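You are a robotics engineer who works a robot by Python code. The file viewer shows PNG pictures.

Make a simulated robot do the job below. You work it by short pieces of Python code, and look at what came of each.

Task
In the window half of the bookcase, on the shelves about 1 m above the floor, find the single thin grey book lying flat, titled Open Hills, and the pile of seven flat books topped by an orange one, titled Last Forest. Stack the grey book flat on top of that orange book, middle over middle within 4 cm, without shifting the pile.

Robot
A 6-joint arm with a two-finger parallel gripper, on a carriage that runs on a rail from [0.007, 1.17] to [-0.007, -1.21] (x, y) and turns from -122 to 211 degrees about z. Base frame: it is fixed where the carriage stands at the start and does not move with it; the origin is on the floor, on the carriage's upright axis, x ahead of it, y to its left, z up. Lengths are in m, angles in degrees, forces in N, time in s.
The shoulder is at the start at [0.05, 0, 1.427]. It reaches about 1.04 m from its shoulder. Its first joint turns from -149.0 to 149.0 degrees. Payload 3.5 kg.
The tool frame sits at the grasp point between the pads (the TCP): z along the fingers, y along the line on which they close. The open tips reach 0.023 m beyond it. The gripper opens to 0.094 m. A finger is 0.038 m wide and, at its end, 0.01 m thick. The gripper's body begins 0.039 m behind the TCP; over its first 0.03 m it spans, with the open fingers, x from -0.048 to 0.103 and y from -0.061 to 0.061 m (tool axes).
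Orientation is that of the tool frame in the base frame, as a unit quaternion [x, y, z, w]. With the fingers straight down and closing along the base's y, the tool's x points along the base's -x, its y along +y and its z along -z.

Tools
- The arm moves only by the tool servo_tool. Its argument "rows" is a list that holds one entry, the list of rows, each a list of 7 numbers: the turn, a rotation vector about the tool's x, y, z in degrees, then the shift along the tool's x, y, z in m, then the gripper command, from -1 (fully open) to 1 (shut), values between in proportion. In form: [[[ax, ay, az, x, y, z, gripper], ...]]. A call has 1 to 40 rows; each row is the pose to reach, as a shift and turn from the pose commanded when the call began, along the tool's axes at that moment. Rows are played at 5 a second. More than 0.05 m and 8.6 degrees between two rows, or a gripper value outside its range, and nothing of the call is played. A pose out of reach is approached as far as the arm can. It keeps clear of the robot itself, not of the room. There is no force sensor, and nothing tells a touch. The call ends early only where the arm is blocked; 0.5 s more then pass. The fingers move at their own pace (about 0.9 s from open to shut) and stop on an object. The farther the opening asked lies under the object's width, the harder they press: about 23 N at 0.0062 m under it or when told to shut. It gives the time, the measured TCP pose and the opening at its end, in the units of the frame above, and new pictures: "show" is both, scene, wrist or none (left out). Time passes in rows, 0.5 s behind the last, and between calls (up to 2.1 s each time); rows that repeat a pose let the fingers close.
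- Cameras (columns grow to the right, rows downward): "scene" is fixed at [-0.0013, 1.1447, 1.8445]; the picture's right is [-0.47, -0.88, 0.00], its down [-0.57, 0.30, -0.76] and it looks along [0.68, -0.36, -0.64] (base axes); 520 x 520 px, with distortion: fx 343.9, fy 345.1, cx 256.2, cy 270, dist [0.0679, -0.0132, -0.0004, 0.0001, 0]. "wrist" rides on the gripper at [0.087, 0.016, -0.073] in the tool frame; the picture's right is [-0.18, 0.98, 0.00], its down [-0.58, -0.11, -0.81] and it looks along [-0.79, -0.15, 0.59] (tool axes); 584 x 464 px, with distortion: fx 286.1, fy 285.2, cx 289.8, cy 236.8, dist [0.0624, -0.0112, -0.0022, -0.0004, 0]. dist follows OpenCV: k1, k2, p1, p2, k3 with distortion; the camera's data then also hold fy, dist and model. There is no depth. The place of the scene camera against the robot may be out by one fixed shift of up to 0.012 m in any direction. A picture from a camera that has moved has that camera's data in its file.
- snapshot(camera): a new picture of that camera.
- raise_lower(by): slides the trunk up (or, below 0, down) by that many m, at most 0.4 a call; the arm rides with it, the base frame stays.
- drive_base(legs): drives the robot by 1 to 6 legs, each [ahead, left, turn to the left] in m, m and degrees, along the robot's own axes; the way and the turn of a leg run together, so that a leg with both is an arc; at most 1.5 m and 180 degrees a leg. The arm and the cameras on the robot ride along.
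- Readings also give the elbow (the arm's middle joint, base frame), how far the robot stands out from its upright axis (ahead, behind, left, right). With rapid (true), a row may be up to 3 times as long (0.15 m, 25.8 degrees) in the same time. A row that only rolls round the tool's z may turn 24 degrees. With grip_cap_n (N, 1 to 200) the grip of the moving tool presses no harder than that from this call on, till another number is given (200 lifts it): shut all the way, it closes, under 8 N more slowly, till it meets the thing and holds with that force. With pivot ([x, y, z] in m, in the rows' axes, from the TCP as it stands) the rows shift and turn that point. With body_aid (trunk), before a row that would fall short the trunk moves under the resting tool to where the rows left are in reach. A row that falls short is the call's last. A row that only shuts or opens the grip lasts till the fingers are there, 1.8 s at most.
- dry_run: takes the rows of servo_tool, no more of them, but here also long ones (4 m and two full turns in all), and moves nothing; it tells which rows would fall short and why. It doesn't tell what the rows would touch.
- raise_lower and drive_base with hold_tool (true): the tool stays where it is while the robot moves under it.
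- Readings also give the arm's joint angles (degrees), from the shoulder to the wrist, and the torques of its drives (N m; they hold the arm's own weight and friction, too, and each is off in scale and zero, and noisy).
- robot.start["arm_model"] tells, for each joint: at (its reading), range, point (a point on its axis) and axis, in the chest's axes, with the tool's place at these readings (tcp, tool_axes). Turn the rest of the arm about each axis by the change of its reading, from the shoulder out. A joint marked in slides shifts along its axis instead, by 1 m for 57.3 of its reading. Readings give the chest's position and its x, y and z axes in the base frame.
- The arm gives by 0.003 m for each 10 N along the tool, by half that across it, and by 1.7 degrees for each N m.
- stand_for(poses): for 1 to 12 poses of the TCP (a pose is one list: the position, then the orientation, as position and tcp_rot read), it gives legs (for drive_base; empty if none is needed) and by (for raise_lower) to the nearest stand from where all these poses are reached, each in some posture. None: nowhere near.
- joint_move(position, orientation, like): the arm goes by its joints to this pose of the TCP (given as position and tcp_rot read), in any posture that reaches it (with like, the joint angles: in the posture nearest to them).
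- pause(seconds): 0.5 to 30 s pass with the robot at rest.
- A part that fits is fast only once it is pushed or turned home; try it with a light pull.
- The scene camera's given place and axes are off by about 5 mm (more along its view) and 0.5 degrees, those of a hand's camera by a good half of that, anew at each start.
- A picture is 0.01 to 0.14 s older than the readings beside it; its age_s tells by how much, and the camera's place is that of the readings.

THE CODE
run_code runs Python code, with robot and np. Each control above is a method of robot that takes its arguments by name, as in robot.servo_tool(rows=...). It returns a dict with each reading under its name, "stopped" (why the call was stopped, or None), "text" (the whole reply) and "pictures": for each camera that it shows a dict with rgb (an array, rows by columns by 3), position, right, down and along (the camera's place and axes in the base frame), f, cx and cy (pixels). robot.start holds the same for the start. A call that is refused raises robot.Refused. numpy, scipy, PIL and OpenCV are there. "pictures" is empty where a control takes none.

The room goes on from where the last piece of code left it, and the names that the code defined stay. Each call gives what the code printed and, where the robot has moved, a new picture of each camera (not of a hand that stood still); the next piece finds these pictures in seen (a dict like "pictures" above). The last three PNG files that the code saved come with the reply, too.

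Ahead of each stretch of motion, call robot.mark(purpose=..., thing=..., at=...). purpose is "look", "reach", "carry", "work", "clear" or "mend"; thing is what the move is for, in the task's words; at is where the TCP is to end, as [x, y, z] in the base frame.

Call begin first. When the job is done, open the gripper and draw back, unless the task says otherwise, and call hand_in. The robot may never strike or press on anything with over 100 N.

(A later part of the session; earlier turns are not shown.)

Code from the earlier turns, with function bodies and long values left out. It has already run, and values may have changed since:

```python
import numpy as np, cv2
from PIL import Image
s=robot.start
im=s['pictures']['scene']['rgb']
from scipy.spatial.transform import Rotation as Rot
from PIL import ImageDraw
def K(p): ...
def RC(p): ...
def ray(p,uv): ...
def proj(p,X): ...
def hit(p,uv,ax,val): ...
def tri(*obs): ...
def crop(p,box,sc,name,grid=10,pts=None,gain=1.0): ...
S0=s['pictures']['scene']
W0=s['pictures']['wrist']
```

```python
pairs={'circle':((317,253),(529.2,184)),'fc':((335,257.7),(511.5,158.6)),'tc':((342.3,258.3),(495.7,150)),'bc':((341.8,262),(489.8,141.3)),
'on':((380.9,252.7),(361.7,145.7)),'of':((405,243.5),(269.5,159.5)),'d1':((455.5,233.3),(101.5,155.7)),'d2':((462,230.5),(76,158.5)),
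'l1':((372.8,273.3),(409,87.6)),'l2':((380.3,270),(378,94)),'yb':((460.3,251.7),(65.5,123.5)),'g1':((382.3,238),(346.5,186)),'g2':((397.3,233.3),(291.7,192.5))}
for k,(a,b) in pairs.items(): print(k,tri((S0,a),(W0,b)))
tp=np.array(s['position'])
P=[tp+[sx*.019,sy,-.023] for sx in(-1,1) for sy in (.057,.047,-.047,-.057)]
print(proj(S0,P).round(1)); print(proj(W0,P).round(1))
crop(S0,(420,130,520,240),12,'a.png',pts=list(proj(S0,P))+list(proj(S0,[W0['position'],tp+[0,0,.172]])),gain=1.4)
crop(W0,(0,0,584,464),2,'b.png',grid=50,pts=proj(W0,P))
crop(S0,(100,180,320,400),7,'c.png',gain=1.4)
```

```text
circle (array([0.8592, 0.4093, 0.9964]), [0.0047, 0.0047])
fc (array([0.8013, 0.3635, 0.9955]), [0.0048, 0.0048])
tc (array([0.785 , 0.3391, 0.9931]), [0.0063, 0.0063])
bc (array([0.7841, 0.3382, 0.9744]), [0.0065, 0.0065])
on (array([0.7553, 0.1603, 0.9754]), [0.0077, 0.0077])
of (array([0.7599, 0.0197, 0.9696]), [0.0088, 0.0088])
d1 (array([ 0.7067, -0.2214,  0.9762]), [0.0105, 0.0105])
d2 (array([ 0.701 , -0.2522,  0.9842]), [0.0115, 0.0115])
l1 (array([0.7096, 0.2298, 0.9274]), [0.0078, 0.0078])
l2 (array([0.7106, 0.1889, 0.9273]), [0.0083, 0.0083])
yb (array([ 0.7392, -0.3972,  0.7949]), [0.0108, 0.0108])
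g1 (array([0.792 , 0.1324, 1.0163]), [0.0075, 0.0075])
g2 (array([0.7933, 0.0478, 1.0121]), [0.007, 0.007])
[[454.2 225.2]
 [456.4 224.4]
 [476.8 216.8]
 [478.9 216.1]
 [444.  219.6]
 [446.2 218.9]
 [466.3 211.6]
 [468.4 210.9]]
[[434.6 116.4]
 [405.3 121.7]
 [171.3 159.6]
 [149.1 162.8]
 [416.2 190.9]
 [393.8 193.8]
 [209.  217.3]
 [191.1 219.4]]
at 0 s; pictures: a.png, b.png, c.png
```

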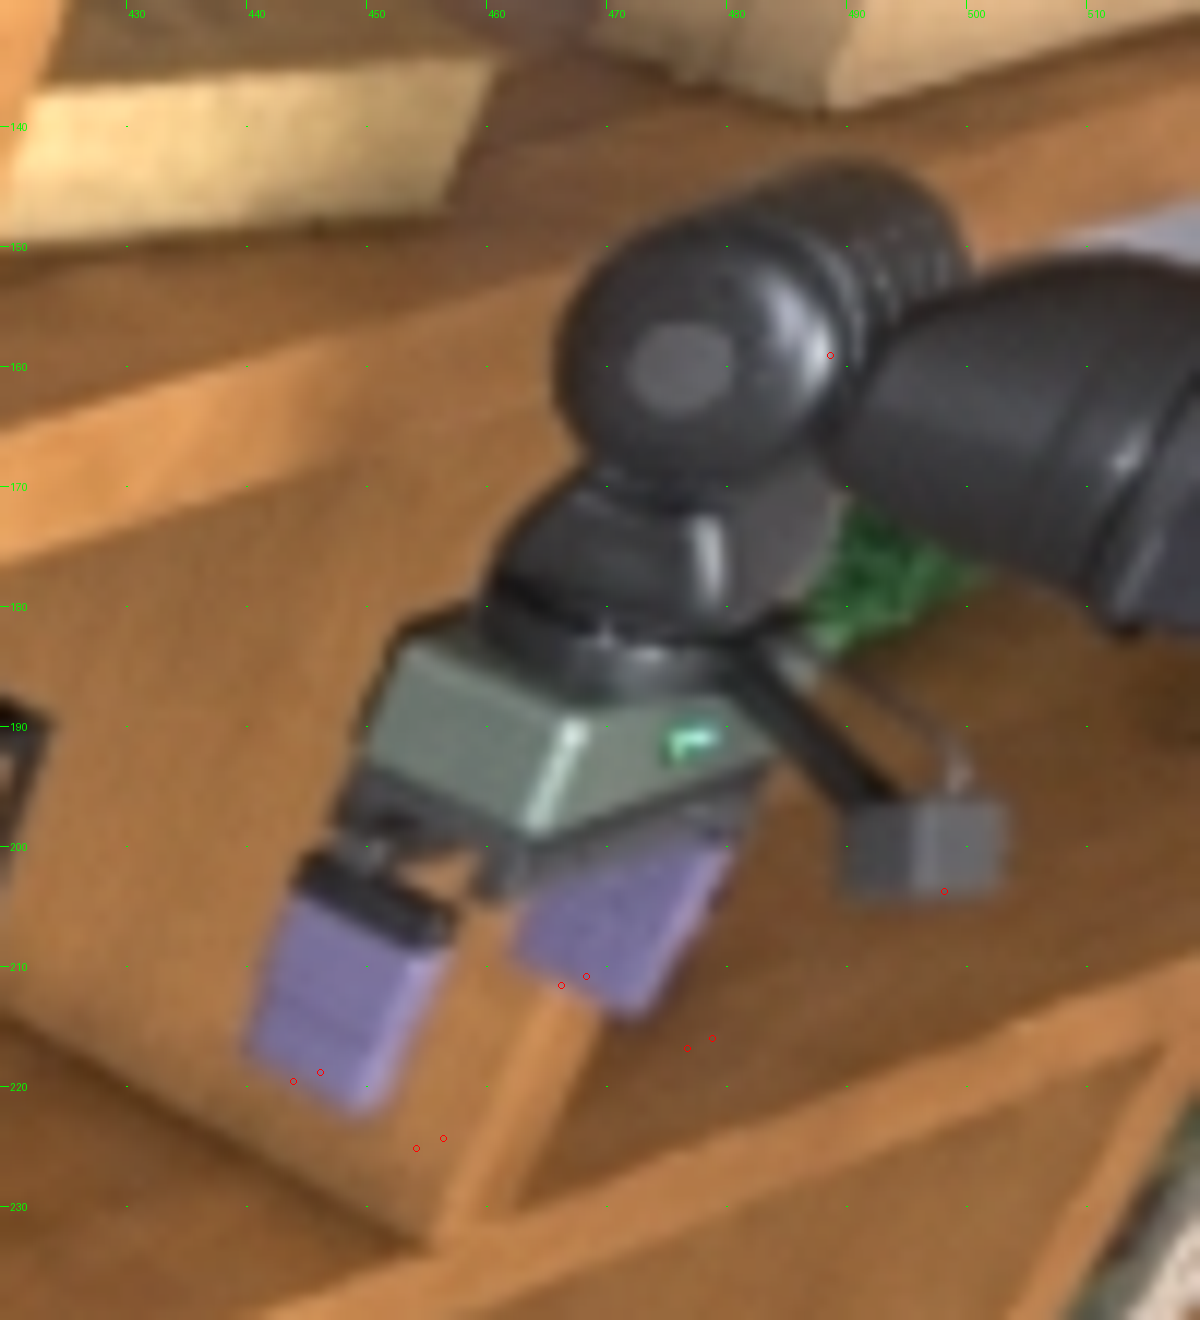

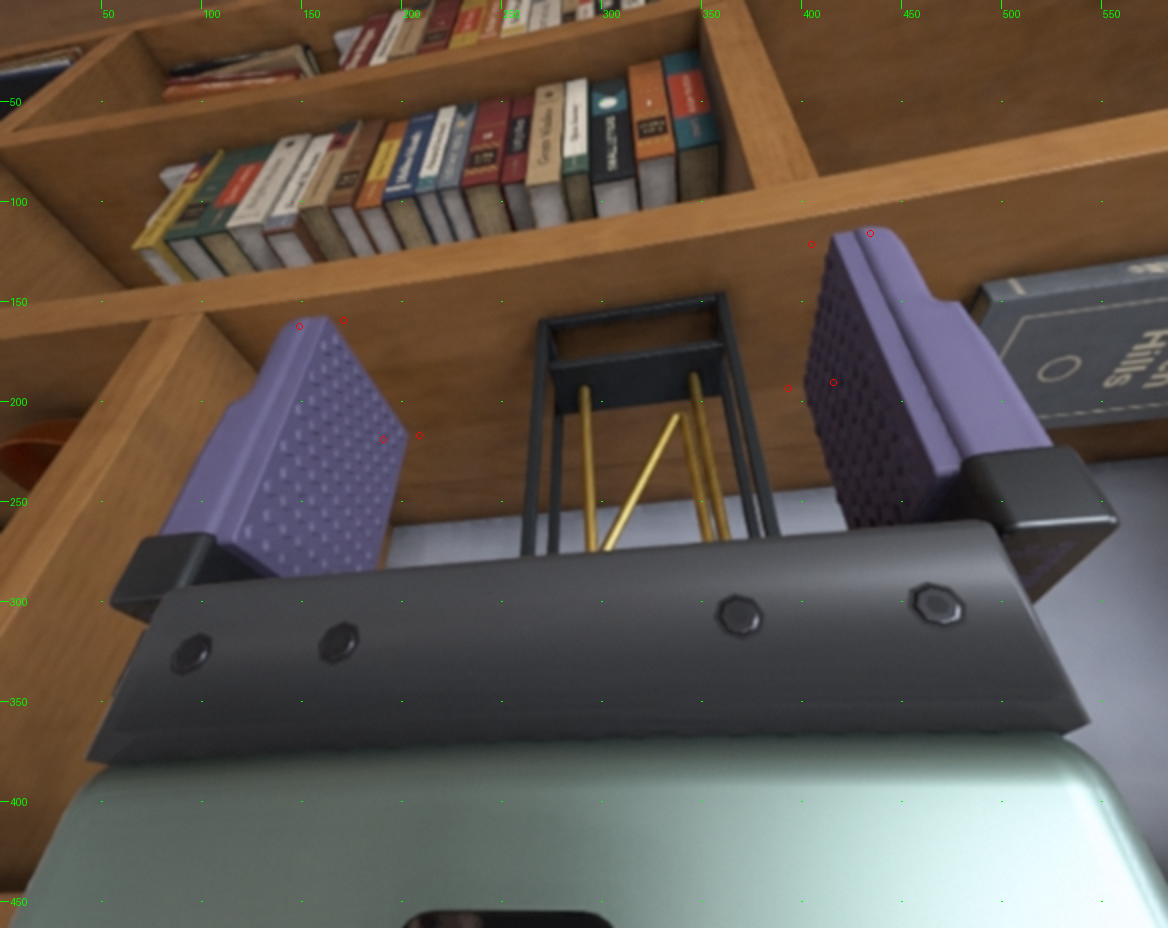

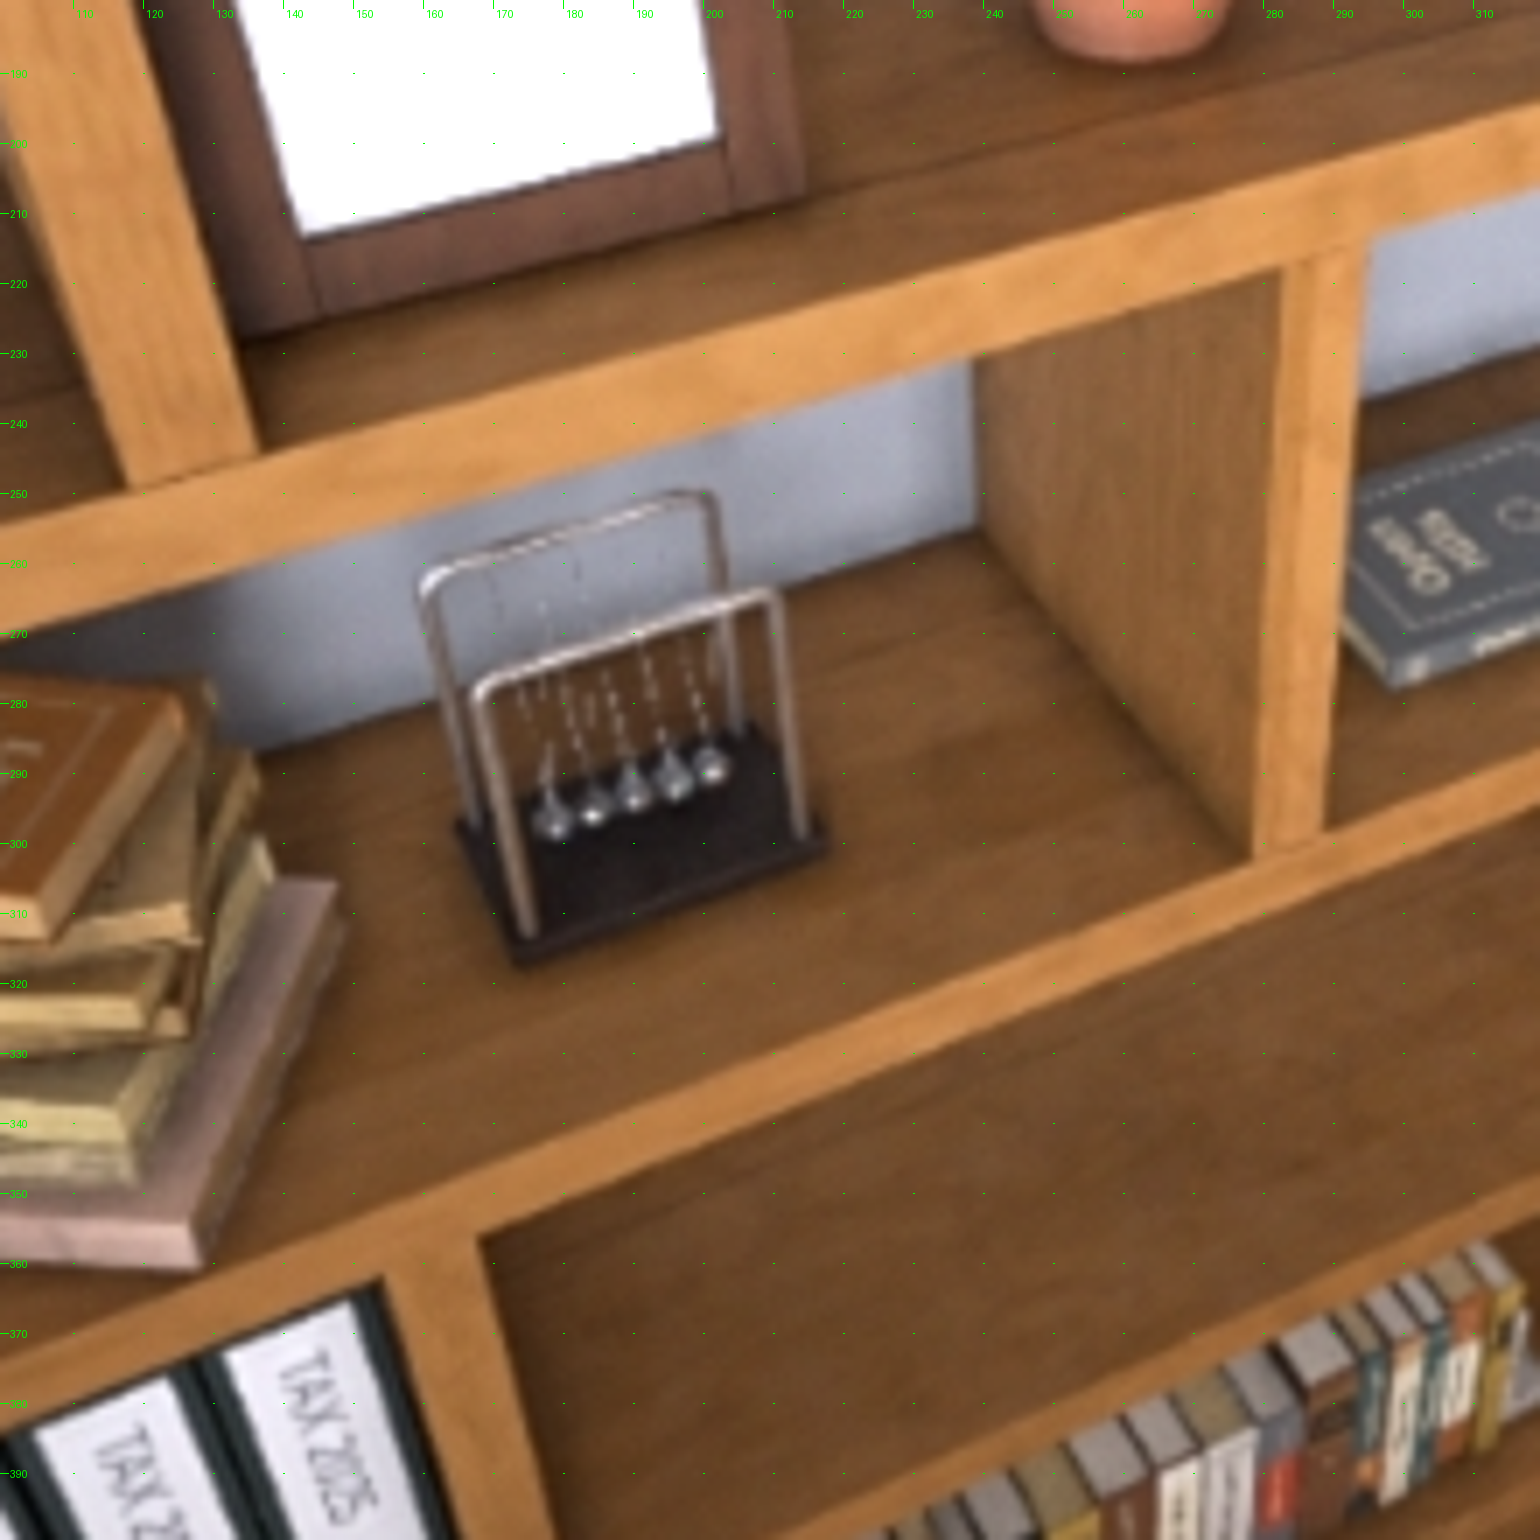

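```python
from scipy.optimize import least_squares
from scipy.ndimage import map_coordinates, gaussian_filter
def edge(p,a,b,n=20,w=3,sign=0):
    g=p['rgb'].astype(float)@[.5,.4,.1]; g=gaussian_filter(g,0.5)
    a=np.array(a,float);b=np.array(b,float);t=(b-a)/np.linalg.norm(b-a);nn=np.array([-t[1],t[0]]);out=[]
    ss=np.arange(-w,w+.01,.1)
    for f in np.linspace(0,1,n):
        c=a+(b-a)*f
        pr=np.mean([map_coordinates(g,[(c[1]+k*t[1]+ss*nn[1]),(c[0]+k*t[0]+ss*nn[0])],order=3,mode='nearest') for k in(-2,-1,0,1,2)],0)
        d=np.gradient(pr); d=np.abs(d) if sign==0 else d*sign
        i=np.argmax(d)
        if 0<i<len(ss)-1: out.append(c+ss[i]*nn)
    return np.array(out)
L={}
# scene lines
L['S_top']=(S0,np.vstack([edge(S0,(135,356.2),(275,303.2),14,2.5,1),edge(S0,(295,296.2),(450,236.3),14,2.5,1),edge(S0,(5,411.5),(120,363),10,3.5,1)]))
L['S_bot']=(S0,np.vstack([edge(S0,(172,354.5),(365,276),14,3,-1)]))
L['U_top']=(S0,np.vstack([edge(S0,(5,280),(105,252.5),10,3,1),edge(S0,(142,243),(398,170.8),20,3,1)]))
L['U_bot']=(S0,np.vstack([edge(S0,(60,282),(125,263.7),8,3,-1),edge(S0,(242,229.6),(278,218.8),5,3,-1)]))
L['W_top']=(W0,np.vstack([edge(W0,(110,154.5),(580,74.7),30,3,-1)]))
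L['W_bot']=(W0,np.vstack([edge(W0,(415,87),(580,54.7),12,3,1)]))
L['dv_l']=(S0,edge(S0,(282.6,222),(278.8,298),10,2.5,1))
L['dv_r']=(S0,edge(S0,(290.5,272),(288.8,296),5,2.5,1))
L['dv2']=(S0,edge(S0,(87.5,74),(135.8,241),14,3,1))
crop(S0,(0,0,520,520),3,'a.png',grid=0,pts=np.vstack([v[1] for v in L.values() if v[0] is S0]))
crop(W0,(0,0,584,300),2,'b.png',grid=0,pts=np.vstack([v[1] for v in L.values() if v[0] is W0]))
```

```text
at 0 s; pictures: a.png, b.png
```

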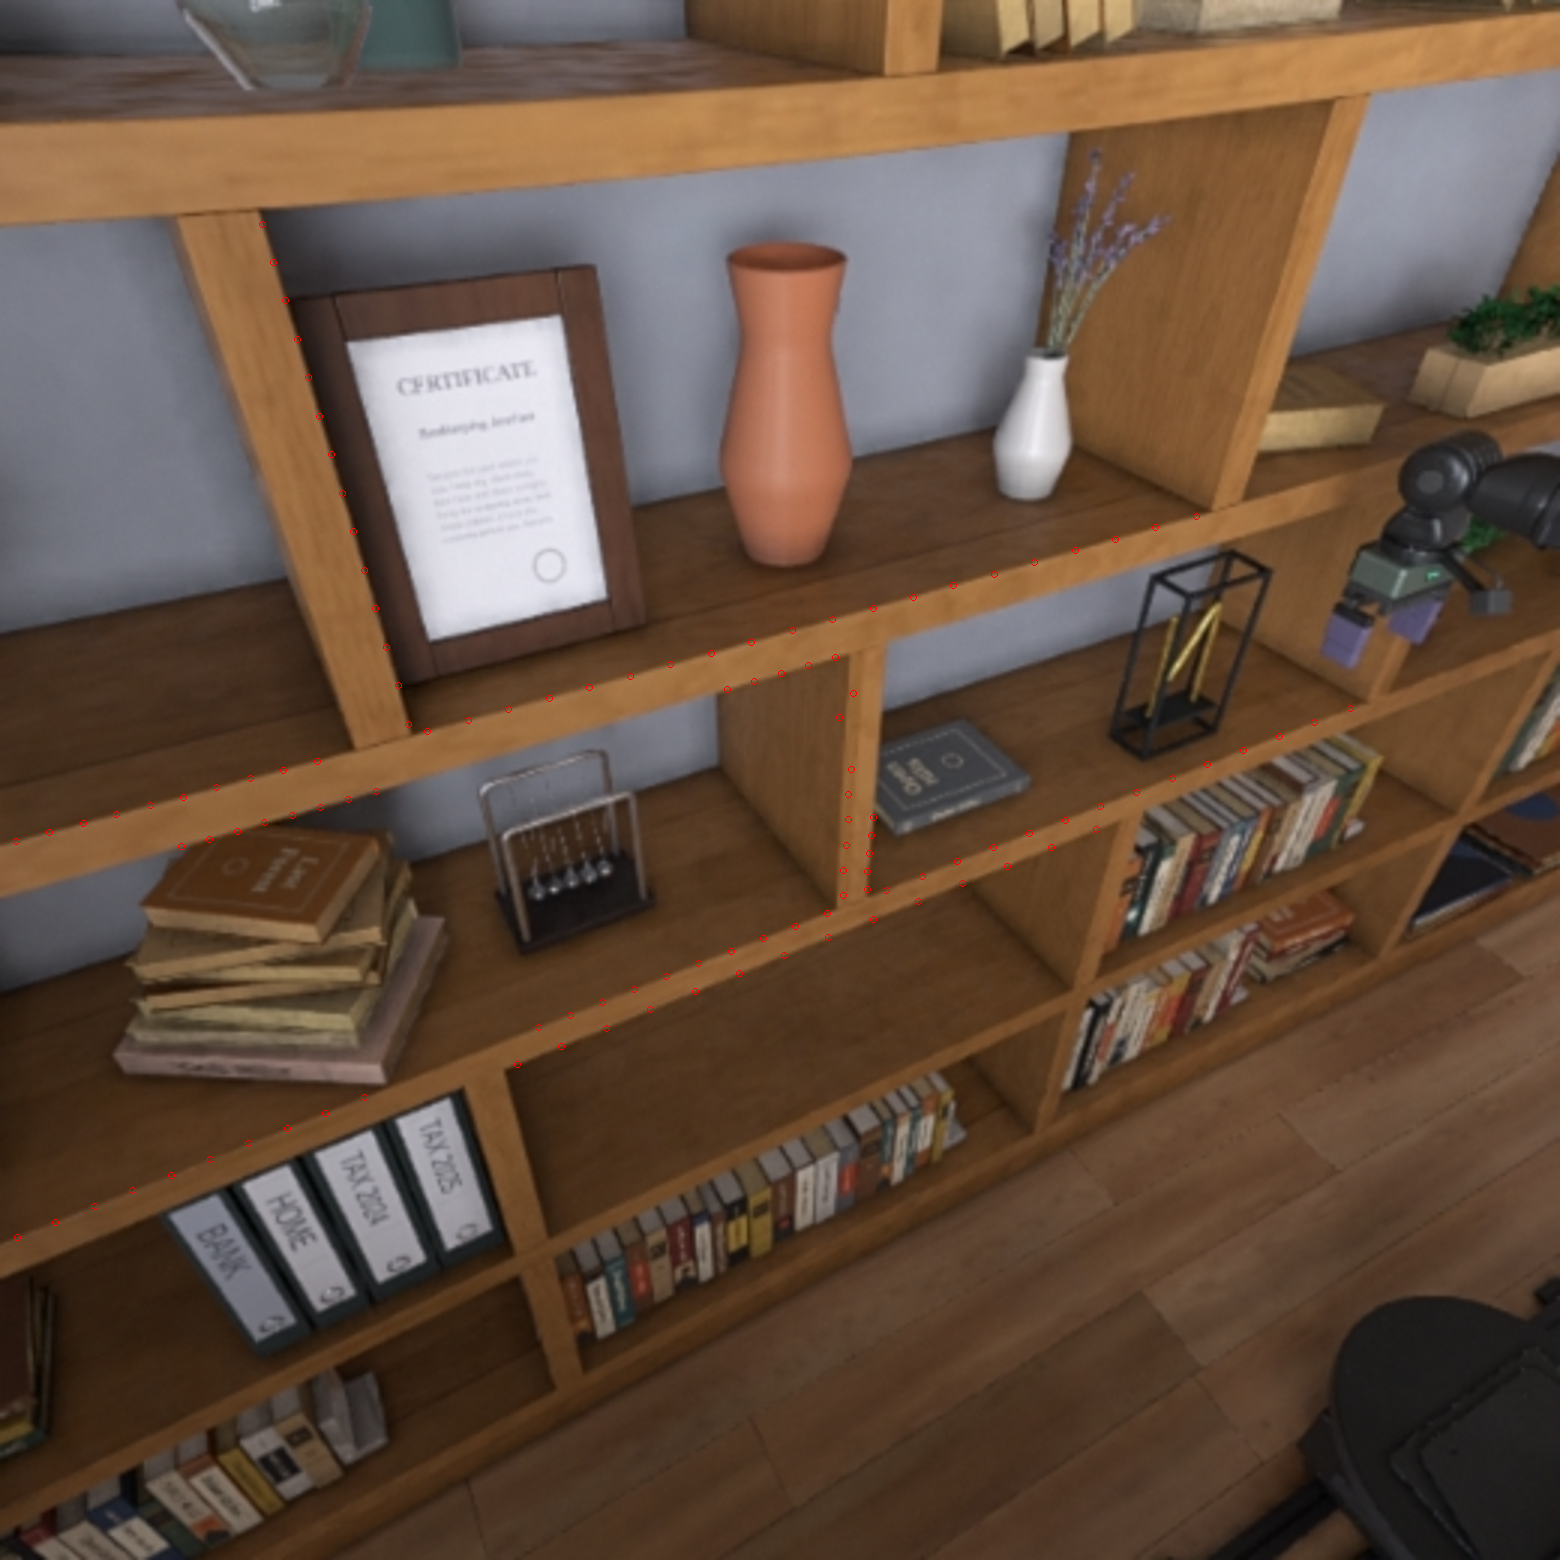

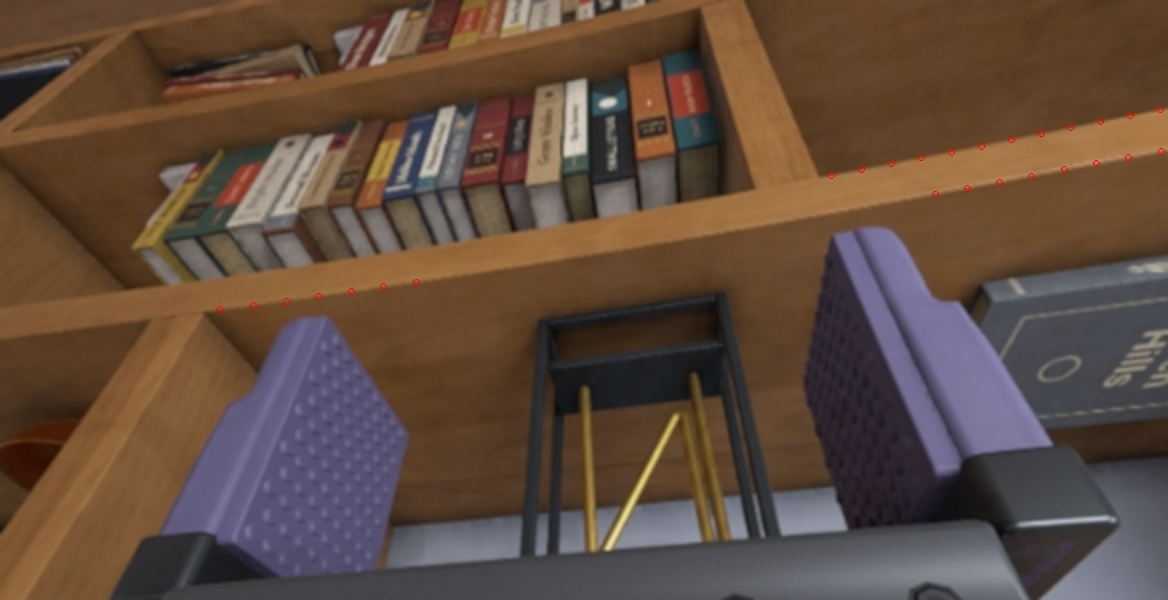

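```python
L['W_top']=(W0,np.vstack([edge(W0,(110,154.5),(300,125.5),12,4,-1),edge(W0,(300,125.5),(580,74.7),18,4,-1)]))
L['dv_l']=(S0,edge(S0,(282.6,222),(278.8,298),10,2.5,-1))
def adj(p,v):
    # v: shift (3, camera axes) and turn (3, camera axes)
    R=RC(p); R2=R@Rot.from_rotvec(v[3:6]).as_matrix(); q=dict(p)
    q['position']=np.array(p['position'])+R@v[:3]; q['right'],q['down'],q['along']=R2.T; return q
def rays(p,uv):
    n=cv2.undistortPoints(np.array(uv,float).reshape(-1,1,2),K(p),np.array(p['dist'],float))[:,0]
    d=np.c_[n,np.ones(len(n))]@RC(p).T; return d/np.linalg.norm(d,axis=1)[:,None]
def lres(p,uv,X,t):
    n=np.cross(np.array(X)-p['position'],t); n/=np.linalg.norm(n); return rays(p,uv)@n*p['f']
names=list(pairs)
X0=np.array([tri((S0,pairs[k][0]),(W0,pairs[k][1]))[0] for k in names])
fingS=[(tp+[-.019,.060,-.023],(449.3,222.6)),(tp+[.019,.060,-.023],(439.5,217.3)),(tp+[-.019,-.05,-.023],(472.0,214.3)),(tp+[.019,-.05,-.023],(461.8,209.2))]
def res(v):
    S=adj(S0,v[:6]);W=adj(W0,v[6:12]);xf,k,zs,zb,zu,zub,y1,y2,y3=v[12:21];X=v[21:].reshape(-1,3);r=[]
    r+=list(v[:3]/.008)+list(v[3:6]/np.radians(.5))+list(v[6:9]/.002)+list(v[9:12]/np.radians(.3))
    t=np.array([k,1,0]);ez=np.array([0,0,1.])
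    for key,c,z in(('S_top',S,zs),('S_bot',S,zb),('U_top',S,zu),('U_bot',S,zub),('W_top',W,zs),('W_bot',W,zb)):
        r+=list(lres(c,L[key][1],[xf,0,z],t)/.7)
    for key,y in(('dv_l',y1),('dv_r',y2),('dv2',y3)): r+=list(lres(S,L[key][1],[xf+k*y,y,0],ez)/.7)
    r+=list((proj(S,X)-[pairs[n][0] for n in names]).ravel()/.6)+list((proj(W,X)-[pairs[n][1] for n in names]).ravel()/.6)
    for n in('bc','on','of','d1','d2'): r.append((X[names.index(n),2]-zs)/.002)
    for P_,uv in fingS: r+=list((proj(S,P_)[0]-uv)/1.)
    return np.array(r)
v0=np.r_[np.zeros(12),.71,0,.97,.93,1.3,1.26,.65,.61,.95,X0.ravel()]
sol=least_squares(res,v0,loss='soft_l1');v=sol.x
print(v[:12].round(4),v[12:21].round(4),np.sqrt(np.mean(sol.fun**2)))
cov=np.linalg.inv(sol.jac.T@sol.jac);print(np.sqrt(np.diag(cov))[:21].round(4))
for n,X in zip(names,v[21:].reshape(-1,3)):print(n,X.round(4))
vS=v[:6].copy();vW=v[6:12].copy();S=adj(S0,vS);W=adj(W0,vW);zs=v[14]
zt=v[21:].reshape(-1,3)[:3,2].mean()
print('grey top',zt)
for uv in[(342.3,258.3),(320.5,239),(297.7,273.8)]:print(hit(S,uv,2,zt).round(4))
print('grey bottom',hit(S,(298.3,278),2,zs).round(4))
print('back',hit(S,(239,254.7),2,zs).round(4),hit(S,(320,228.5),2,zs).round(4),hit(W,(560,230),2,zs).round(4),hit(W,(230,258.5),2,zs).round(4))
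print('pile base',[hit(S,uv,2,zs).round(3) for uv in[(41,357.3),(128.5,361),(149,311.5)]])
print('cradle',[hit(S,uv,2,zs).round(3) for uv in[(174,318),(218,301.5)]])
for z in(1.10,1.12,1.14,1.16):
    Q=np.array([hit(S,uv,2,z) for uv in[(46,301),(105.3,307.6),(124.5,278.5)]]);print(z,Q.round(3).tolist(),np.linalg.norm(Q[1]-Q[0]),np.linalg.norm(Q[2]-Q[1]),((Q[0]+Q[2])/2).round(3))
```

```text
[ 0.0022  0.0024 -0.0029 -0.0023  0.0066  0.0068  0.0002  0.0004  0.0003
 -0.001  -0.0001 -0.0009] [0.697  0.0073 0.9776 0.9346 1.3657 1.324  0.6746 0.6327 1.0774] 0.18895796974369233
[0.0061 0.0052 0.0079 0.0049 0.0036 0.0039 0.0019 0.0018 0.0019 0.0044
 0.0043 0.0039 0.003  0.0047 0.0039 0.0043 0.0023 0.0024 0.0041 0.004
 0.0064]
circle [0.8491 0.4036 0.9996]
fc [0.7919 0.3584 0.9989]
tc [0.775  0.3344 0.9957]
bc [0.7741 0.3335 0.9773]
on [0.7443 0.1585 0.9784]
of [0.7444 0.0219 0.9773]
d1 [ 0.6956 -0.2204  0.9777]
d2 [ 0.6944 -0.2604  0.9778]
l1 [0.7005 0.2268 0.9295]
l2 [0.701  0.1863 0.9295]
yb [ 0.7391 -0.4188  0.7773]
g1 [0.7772 0.1316 1.0219]
g2 [0.7765 0.0501 1.0204]
grey top 0.998074874870973
[0.7732 0.3364 0.9981]
[0.9209 0.3325 0.9981]
[0.7792 0.5425 0.9981]
grey bottom [0.7769 0.5395 0.9776]
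back [1.0133 0.6733 0.9776] [1.0108 0.2658 0.9776] [1.0208 0.5361 0.9776] [ 1.0044 -0.1369  0.9776]
pile base [array([0.848, 1.403, 0.978]), array([0.711, 1.185, 0.978]), array([0.877, 1.081, 0.978])]
cradle [array([0.808, 1.016, 0.978]), array([0.808, 0.857, 0.978])]
1.1 [[0.94, 1.342, 1.1], [0.829, 1.197, 1.1], [0.933, 1.12, 1.1]] 0.18328859404723177 0.12915886513396255 [0.937 1.231 1.1  ]
1.12 [[0.915, 1.337, 1.12], [0.807, 1.195, 1.12], [0.908, 1.12, 1.12]] 0.1783650263620344 0.12568935074363194 [0.911 1.229 1.12 ]
1.14 [[0.89, 1.332, 1.14], [0.784, 1.194, 1.14], [0.883, 1.121, 1.14]] 0.17344145867683683 0.12221983635330133 [0.886 1.226 1.14 ]
1.16 [[0.864, 1.326, 1.16], [0.762, 1.192, 1.16], [0.857, 1.122, 1.16]] 0.16851789099163966 0.1187503219629707 [0.861 1.224 1.16 ]
at 0 s; pictures: none, as the robot has not moved
```

```python
from scipy.spatial.transform import Slerp
def Rhook(t,yaw=0):
    t=np.radians(t); return Rot.from_euler('z',yaw,degrees=True)*Rot.from_matrix(np.array([[-np.cos(t),0,-np.sin(t)],[0,1,0],[np.sin(t),0,-np.cos(t)]]).T)
def Rpinch(yaw=0,up=0):
    return Rot.from_euler('z',yaw,degrees=True)*Rot.from_euler('y',-up,degrees=True)*Rot.from_matrix(np.array([[0,-1,0],[0,0,-1],[1,0,0]]).T)
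def torows(p0,R0,poses):
    return [[*(R0.inv()*R).as_rotvec(degrees=True).round(3).tolist(),*R0.inv().apply(np.array(p)-p0).round(5).tolist(),float(g)] for p,R,g in poses]
p0=np.array(s['position']);R0=Rot.from_quat(s['tcp_rot'])
for dz in(-.02,-.05,-.1,-.2):
    print(dz,robot.dry_run(rows=[torows(p0,R0,[(p0+[0,0,dz*f],R0,-1) for f in(.25,.5,.75,1)])])['text'])
print(robot.dry_run(rows=[torows(p0,R0,[((.66,.27,1.06),Rhook(30),-1),((.95,.27,1.06),Rhook(30),-1),((.95,.27,1.01),Rhook(30),-1),((.6,.27,.99),Rpinch(),-1)])])['text'])
print(robot.stand_for(poses=[[.953,.437,1.01,*Rhook(30).as_quat()],[.82,.437,1.01,*Rhook(30).as_quat()]])['text'])
```

```text
-0.02 would fall short: row 1, 2, 3, 4 (row 1: the arm can't take that pose from this posture; short by 0.005 m and 0.0 degrees; no clear posture reaches the last pose from here; with body_aid the robot looks for a place from which the rows are in reach)
-0.05 would fall short: row 1, 2, 3, 4 (row 1: the arm can't take that pose from this posture; short by 0.012 m and 0.0 degrees; the last pose is in reach with the trunk moved by -0.05 m; with body_aid the robot looks for a place from which the rows are in reach)
-0.1 would fall short: row 1, 2, 3, 4 (row 1: the arm can't take that pose from this posture; short by 0.025 m and 0.0 degrees; the last pose is in reach with the trunk moved by -0.1 m; with body_aid the robot looks for a place from which the rows are in reach)
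-0.2 would fall short: row 1, 2, 3, 4 (row 1: the arm can't take that pose from this posture; short by 0.05 m and 0.0 degrees; the last pose is in reach with the trunk moved by -0.2 m; with body_aid the robot looks for a place from which the rows are in reach)
would fall short: row 1, 2, 3, 4 (row 1: the arm can't take that pose from this posture; short by 0.285 m and 30.0 degrees; no clear posture reaches the last pose from here; with body_aid the robot looks for a place from which the rows are in reach)
legs: None
by: None
at 0 s; pictures: scene, wrist
```

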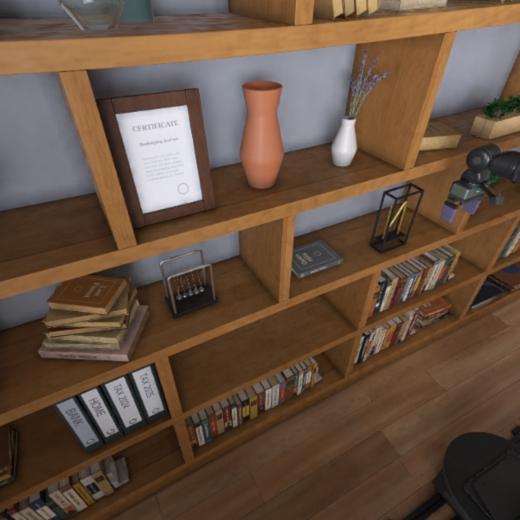

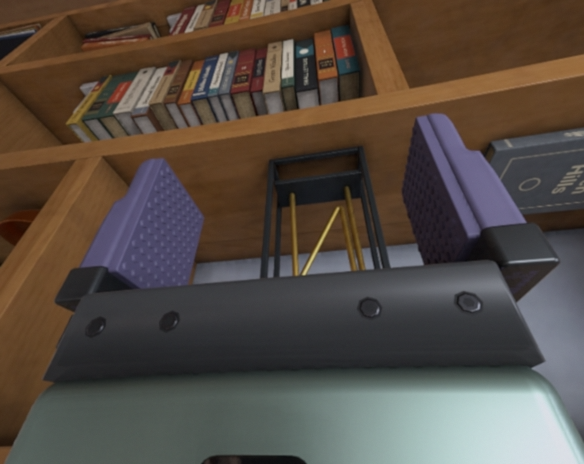

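```python
LW=.172
def tcp_of(w,R): return np.array(w)+LW*R.apply([0,0,1])
def wr_of(p,R): return np.array(p)-LW*R.apply([0,0,1])
w0=wr_of(p0,R0);print(w0)
def dr(ws):
    return robot.dry_run(rows=[torows(p0,R0,[(tcp_of([x,y,w0[2]],R),R,-1) for x,y,R in ws])])['text']
# carriage at y=0.19 is the same as a book at y=0.247 now
yb=.247
print(dr([(.55,yb,Rhook(45))]+[(x,yb,Rhook(25)) for x in(.80,.86,.87,.88,.89,.90,.91,.92)]))
print(dr([(.55,yb,Rhook(45)),(.5,yb,Rpinch())]+[(x,yb,Rpinch()) for x in(.45,.42,.40,.38,.37,.36,.35,.33)]))
print(dr([(.55,yb,Rhook(45)),(.5,yb,Rpinch()),(.36,.33,Rpinch()),(.45,.38,Rpinch(-37)),(.66,.36,Rpinch(-37)),(.70,.33,Rpinch(-37))]))
```

```text
[0.557956   0.088      1.42729966]
would fall short: row 1, 2, 6, 7, 8, 9 (row 1: the arm can't take that pose from this posture; short by 0.196 m and 43.0 degrees; no clear posture reaches the last pose from here; with body_aid the robot looks for a place from which the rows are in reach)
would fall short: row 1, 2, 3, 4, 5, 6, 7, 8, 9, 10 (row 1: the arm can't take that pose from this posture; short by 0.196 m and 43.0 degrees; no clear posture reaches the last pose from here; it does with the tool turned by [0.0, 0.0, -15.0] degrees about the base axes; with body_aid the robot looks for a place from which the rows are in reach)
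would fall short: row 1, 2, 3, 4, 5 (row 1: the arm can't take that pose from this posture; short by 0.196 m and 43.0 degrees; another posture of the arm reaches the last pose; with body_aid the robot looks for a place from which the rows are in reach)
at 0 s; pictures: scene, wrist
```

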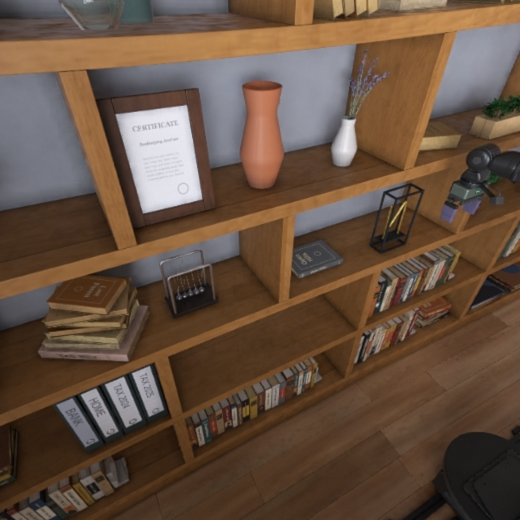

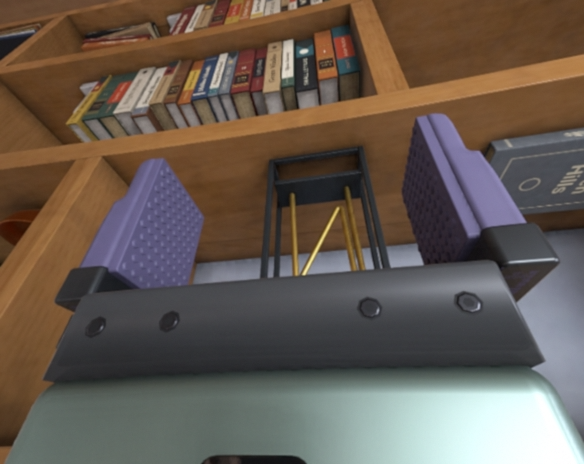

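```python
from scipy.interpolate import PchipInterpolator
def path(keys,wz,vmax=.035,amax=6.,ease=True,n=None):
    # keys: (wx,wy,R,g); smooth path of the wrist centre at constant height
    Rs=Rot.concatenate([k[2] for k in keys]);P=np.array([[k[0],k[1]] for k in keys],float);G=np.array([k[3] for k in keys],float)
    T=np.array([tcp_of([*P[i],wz],Rs[i]) for i in range(len(keys))])
    d=[max(np.linalg.norm(P[i+1]-P[i])/vmax,np.linalg.norm(T[i+1]-T[i])/vmax,np.degrees((Rs[i].inv()*Rs[i+1]).magnitude())/amax,1e-3) for i in range(len(keys)-1)]
    u=np.r_[0,np.cumsum(d)];N=n or int(np.ceil(u[-1]*(1.25 if ease else 1)))
    t=np.linspace(0,1,N+1)[1:]
    if ease:
        tt=np.linspace(0,1,401);vv=np.clip(np.minimum(tt,1-tt)/.2,0.05,1);cc=np.r_[0,np.cumsum((vv[1:]+vv[:-1])/2)];t=np.interp(t,tt,cc/cc[-1])
    uu=np.clip(t*u[-1],0,u[-1]);f=PchipInterpolator(u,P);sl=Slerp(u,Rs)
    return [(tcp_of([*f(x),wz],sl(x)),sl(x),float(np.interp(x,u,G))) for x in uu]
def drk(keys,**k):
    ps=path([(w0[0],w0[1],R0,-1)]+[(*x,-1) for x in keys],w0[2],vmax=.048,amax=8.4,ease=False,**k)
    t=robot.dry_run(rows=[torows(p0,R0,ps)])['text'];print(len(ps),t);return ps
ps=drk([(.55,yb,Rhook(45)),(.82,yb,Rhook(45)),(.88,yb,Rhook(25))])
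ps=drk([(.55,yb,Rhook(45)),(.45,yb,Rpinch()),(.33,yb,Rpinch())],n=40);print([wr_of(p,R)[0].round(3) for p,R,g in ps[-14:]])
ps=drk([(.55,yb,Rhook(45)),(.45,yb,Rpinch()),(.36,.33,Rpinch()),(.45,.38,Rpinch(-37)),(.66,.36,Rpinch(-37)),(.70,.33,Rpinch(-37))])
```

```text
14 every row is in reach
40 would fall short: row 39, 40 (row 39: joint 2, 3 at its end (1 is at the shoulder); short by 0.015 m and 0.0 degrees; no clear posture reaches the last pose from here; it does with the tool turned by [0.0, 0.0, -15.0] degrees about the base axes; with body_aid the robot looks for a place from which the rows are in reach)
[np.float64(0.503), np.float64(0.498), np.float64(0.492), np.float64(0.486), np.float64(0.479), np.float64(0.472), np.float64(0.465), np.float64(0.457), np.float64(0.449), np.float64(0.435), np.float64(0.413), np.float64(0.387), np.float64(0.358), np.float64(0.33)]
30 every row is in reach
at 0 s; pictures: scene, wrist
```

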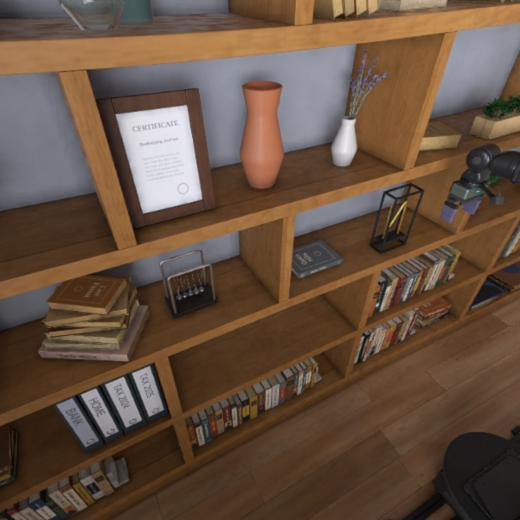

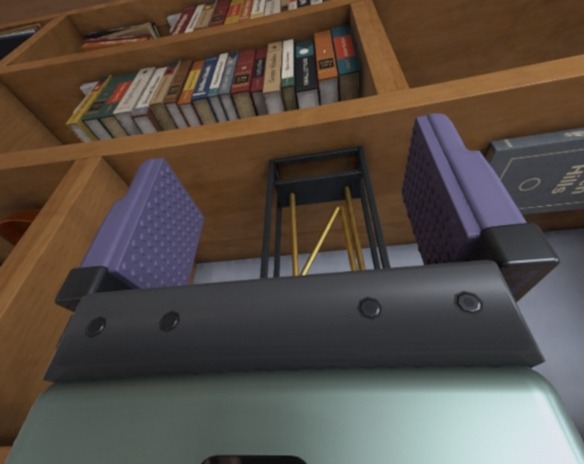

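```python
def show(r):
    print(r['text']); 
def pose(r): return np.array(r['position']),Rot.from_quat(r['tcp_rot'])
hist=[]
robot.mark(purpose='reach',thing='grey book Open Hills',at=[.95,.437,1.012])
r=robot.drive_base(legs=[[0,.20,0]]);show(r)
r=robot.raise_lower(by=-.259);show(r)
Wb=robot.snapshot(camera='wrist')['pictures']['wrist'];rb=r
p,R=pose(r);w=wr_of(p,R);print(w)
ps=path([(w[0],w[1],R,-1),(.575,.437,Rhook(46),-1)],w[2])
print(len(ps),robot.dry_run(rows=[torows(p,R,ps)])['text'])
r=robot.servo_tool(rows=[torows(p,R,ps)],show='both');show(r);cmd=ps[-1]
print(cmd[0],cmd[1].as_quat())
W1=r['pictures']['wrist'];S1=r['pictures']['scene'];r1=r
```

```text
time: 1.9
position: [0.5599, 0.2894, 1.2544]
tcp_rot: [-0.001, 1.0, 0.0, 0.001]
width: 0.0939
joint angles: [-9.9, 0.0, 3.3, 3.3, 0.0, -90.0, 9.9]
joint torques: [-0.19, 0.01, 0.13, -0.03, -0.04, -0.03, 0.0]
elbow: [0.4588, 0.2696, 1.4298]
trunk travel left (down, up): [-0.952, 0.018]
robot x, y, heading: [-0.0008, 0.2008, 0.4]
stands out: [0.606, 0.287, 1.18, 1.621]
chest position: [-0.0003, 0.2007, 1.4277]
chest axes: [[1.0, 0.0017, 0.0], [-0.0017, 1.0, -0.0002], [0.0, 0.0002, 1.0]]
time: 5.3
position: [0.5577, 0.2909, 0.9964]
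tcp_rot: [-0.001, 1.0, 0.0, 0.001]
width: 0.0939
joint angles: [-9.9, 0.0, 3.3, 3.3, 0.0, -90.0, 9.9]
joint torques: [0.03, 0.0, -0.06, 0.26, -0.01, -0.03, -0.01]
elbow: [0.4592, 0.2712, 1.17]
trunk travel left (down, up): [-0.693, 0.277]
robot x, y, heading: [0.0017, 0.2026, 0.0]
stands out: [0.606, 0.287, 1.18, 1.622]
chest position: [0.0012, 0.2008, 1.167]
chest axes: [[1.0, 0.0016, 0.0], [-0.0016, 1.0, 0.0], [0.0, 0.0, 1.0]]
[0.557356   0.29089966 1.16839966]
10 every row is in reach
time: 8.1
position: [0.7009, 0.4363, 1.048]
tcp_rot: [-0.001, 0.921, 0.0, 0.389]
width: 0.0939
joint angles: [-23.9, 0.0, 5.1, 5.1, -22.8, -49.1, 32.6]
joint torques: [0.2, 0.0, -0.28, -0.14, -0.28, 0.73, -0.04]
elbow: [0.4849, 0.3934, 1.1688]
joints allow a turn about the tool's z of: [140.0, -200.0]
trunk travel left (down, up): [-0.693, 0.277]
robot x, y, heading: [0.0017, 0.2026, 0.0]
stands out: [0.73, 0.287, 1.18, 1.622]
chest position: [0.0013, 0.2007, 1.167]
chest axes: [[1.0, 0.0016, 0.0], [-0.0016, 1.0, 0.0001], [0.0, -0.0001, 1.0]]
[0.69872645 0.437      1.04891842] [ 1.08420217e-19  9.20504853e-01 -1.56701095e-20  3.90731128e-01]
at 8 s; pictures: scene, wrist
```

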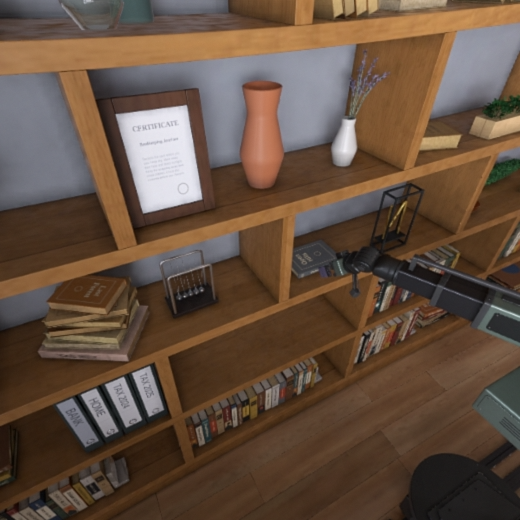

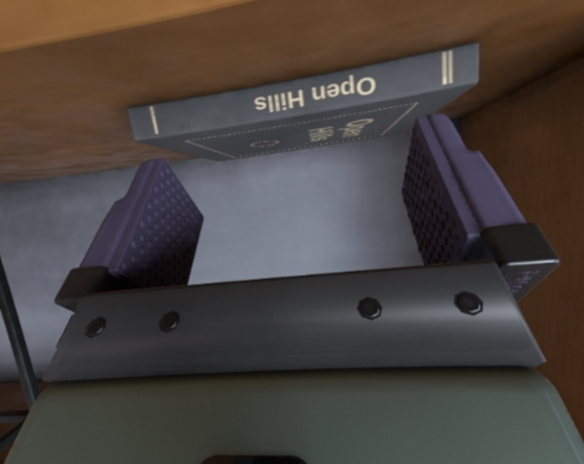

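```python
crop(W1,(110,80,310,190),7,'a.png',gain=1.6)
crop(W1,(330,20,530,150),7,'b.png',gain=1.6)
crop(S1,(290,200,520,370),6,'c.png',gain=1.6,grid=20)
Image.fromarray(Wb['rgb']).save('wb.png') if False else None
print({k:v for k,v in W1.items() if k!='rgb'})
```

```text
{'position': array([0.5871, 0.4509, 1.0375]), 'right': array([0.1288, 0.9832, 0.1295]), 'down': array([-0.1702, -0.1068,  0.9796]), 'along': array([ 0.9769, -0.1481,  0.1536]), 'f': 286.1, 'cx': 289.8, 'cy': 236.8, 'fy': 285.2, 'dist': array([ 0.0624, -0.0112, -0.0022, -0.0004,  0.    ]), 'model': 'radial', 'age_s': 0.119}
at 8 s; pictures: a.png, b.png, c.png
```

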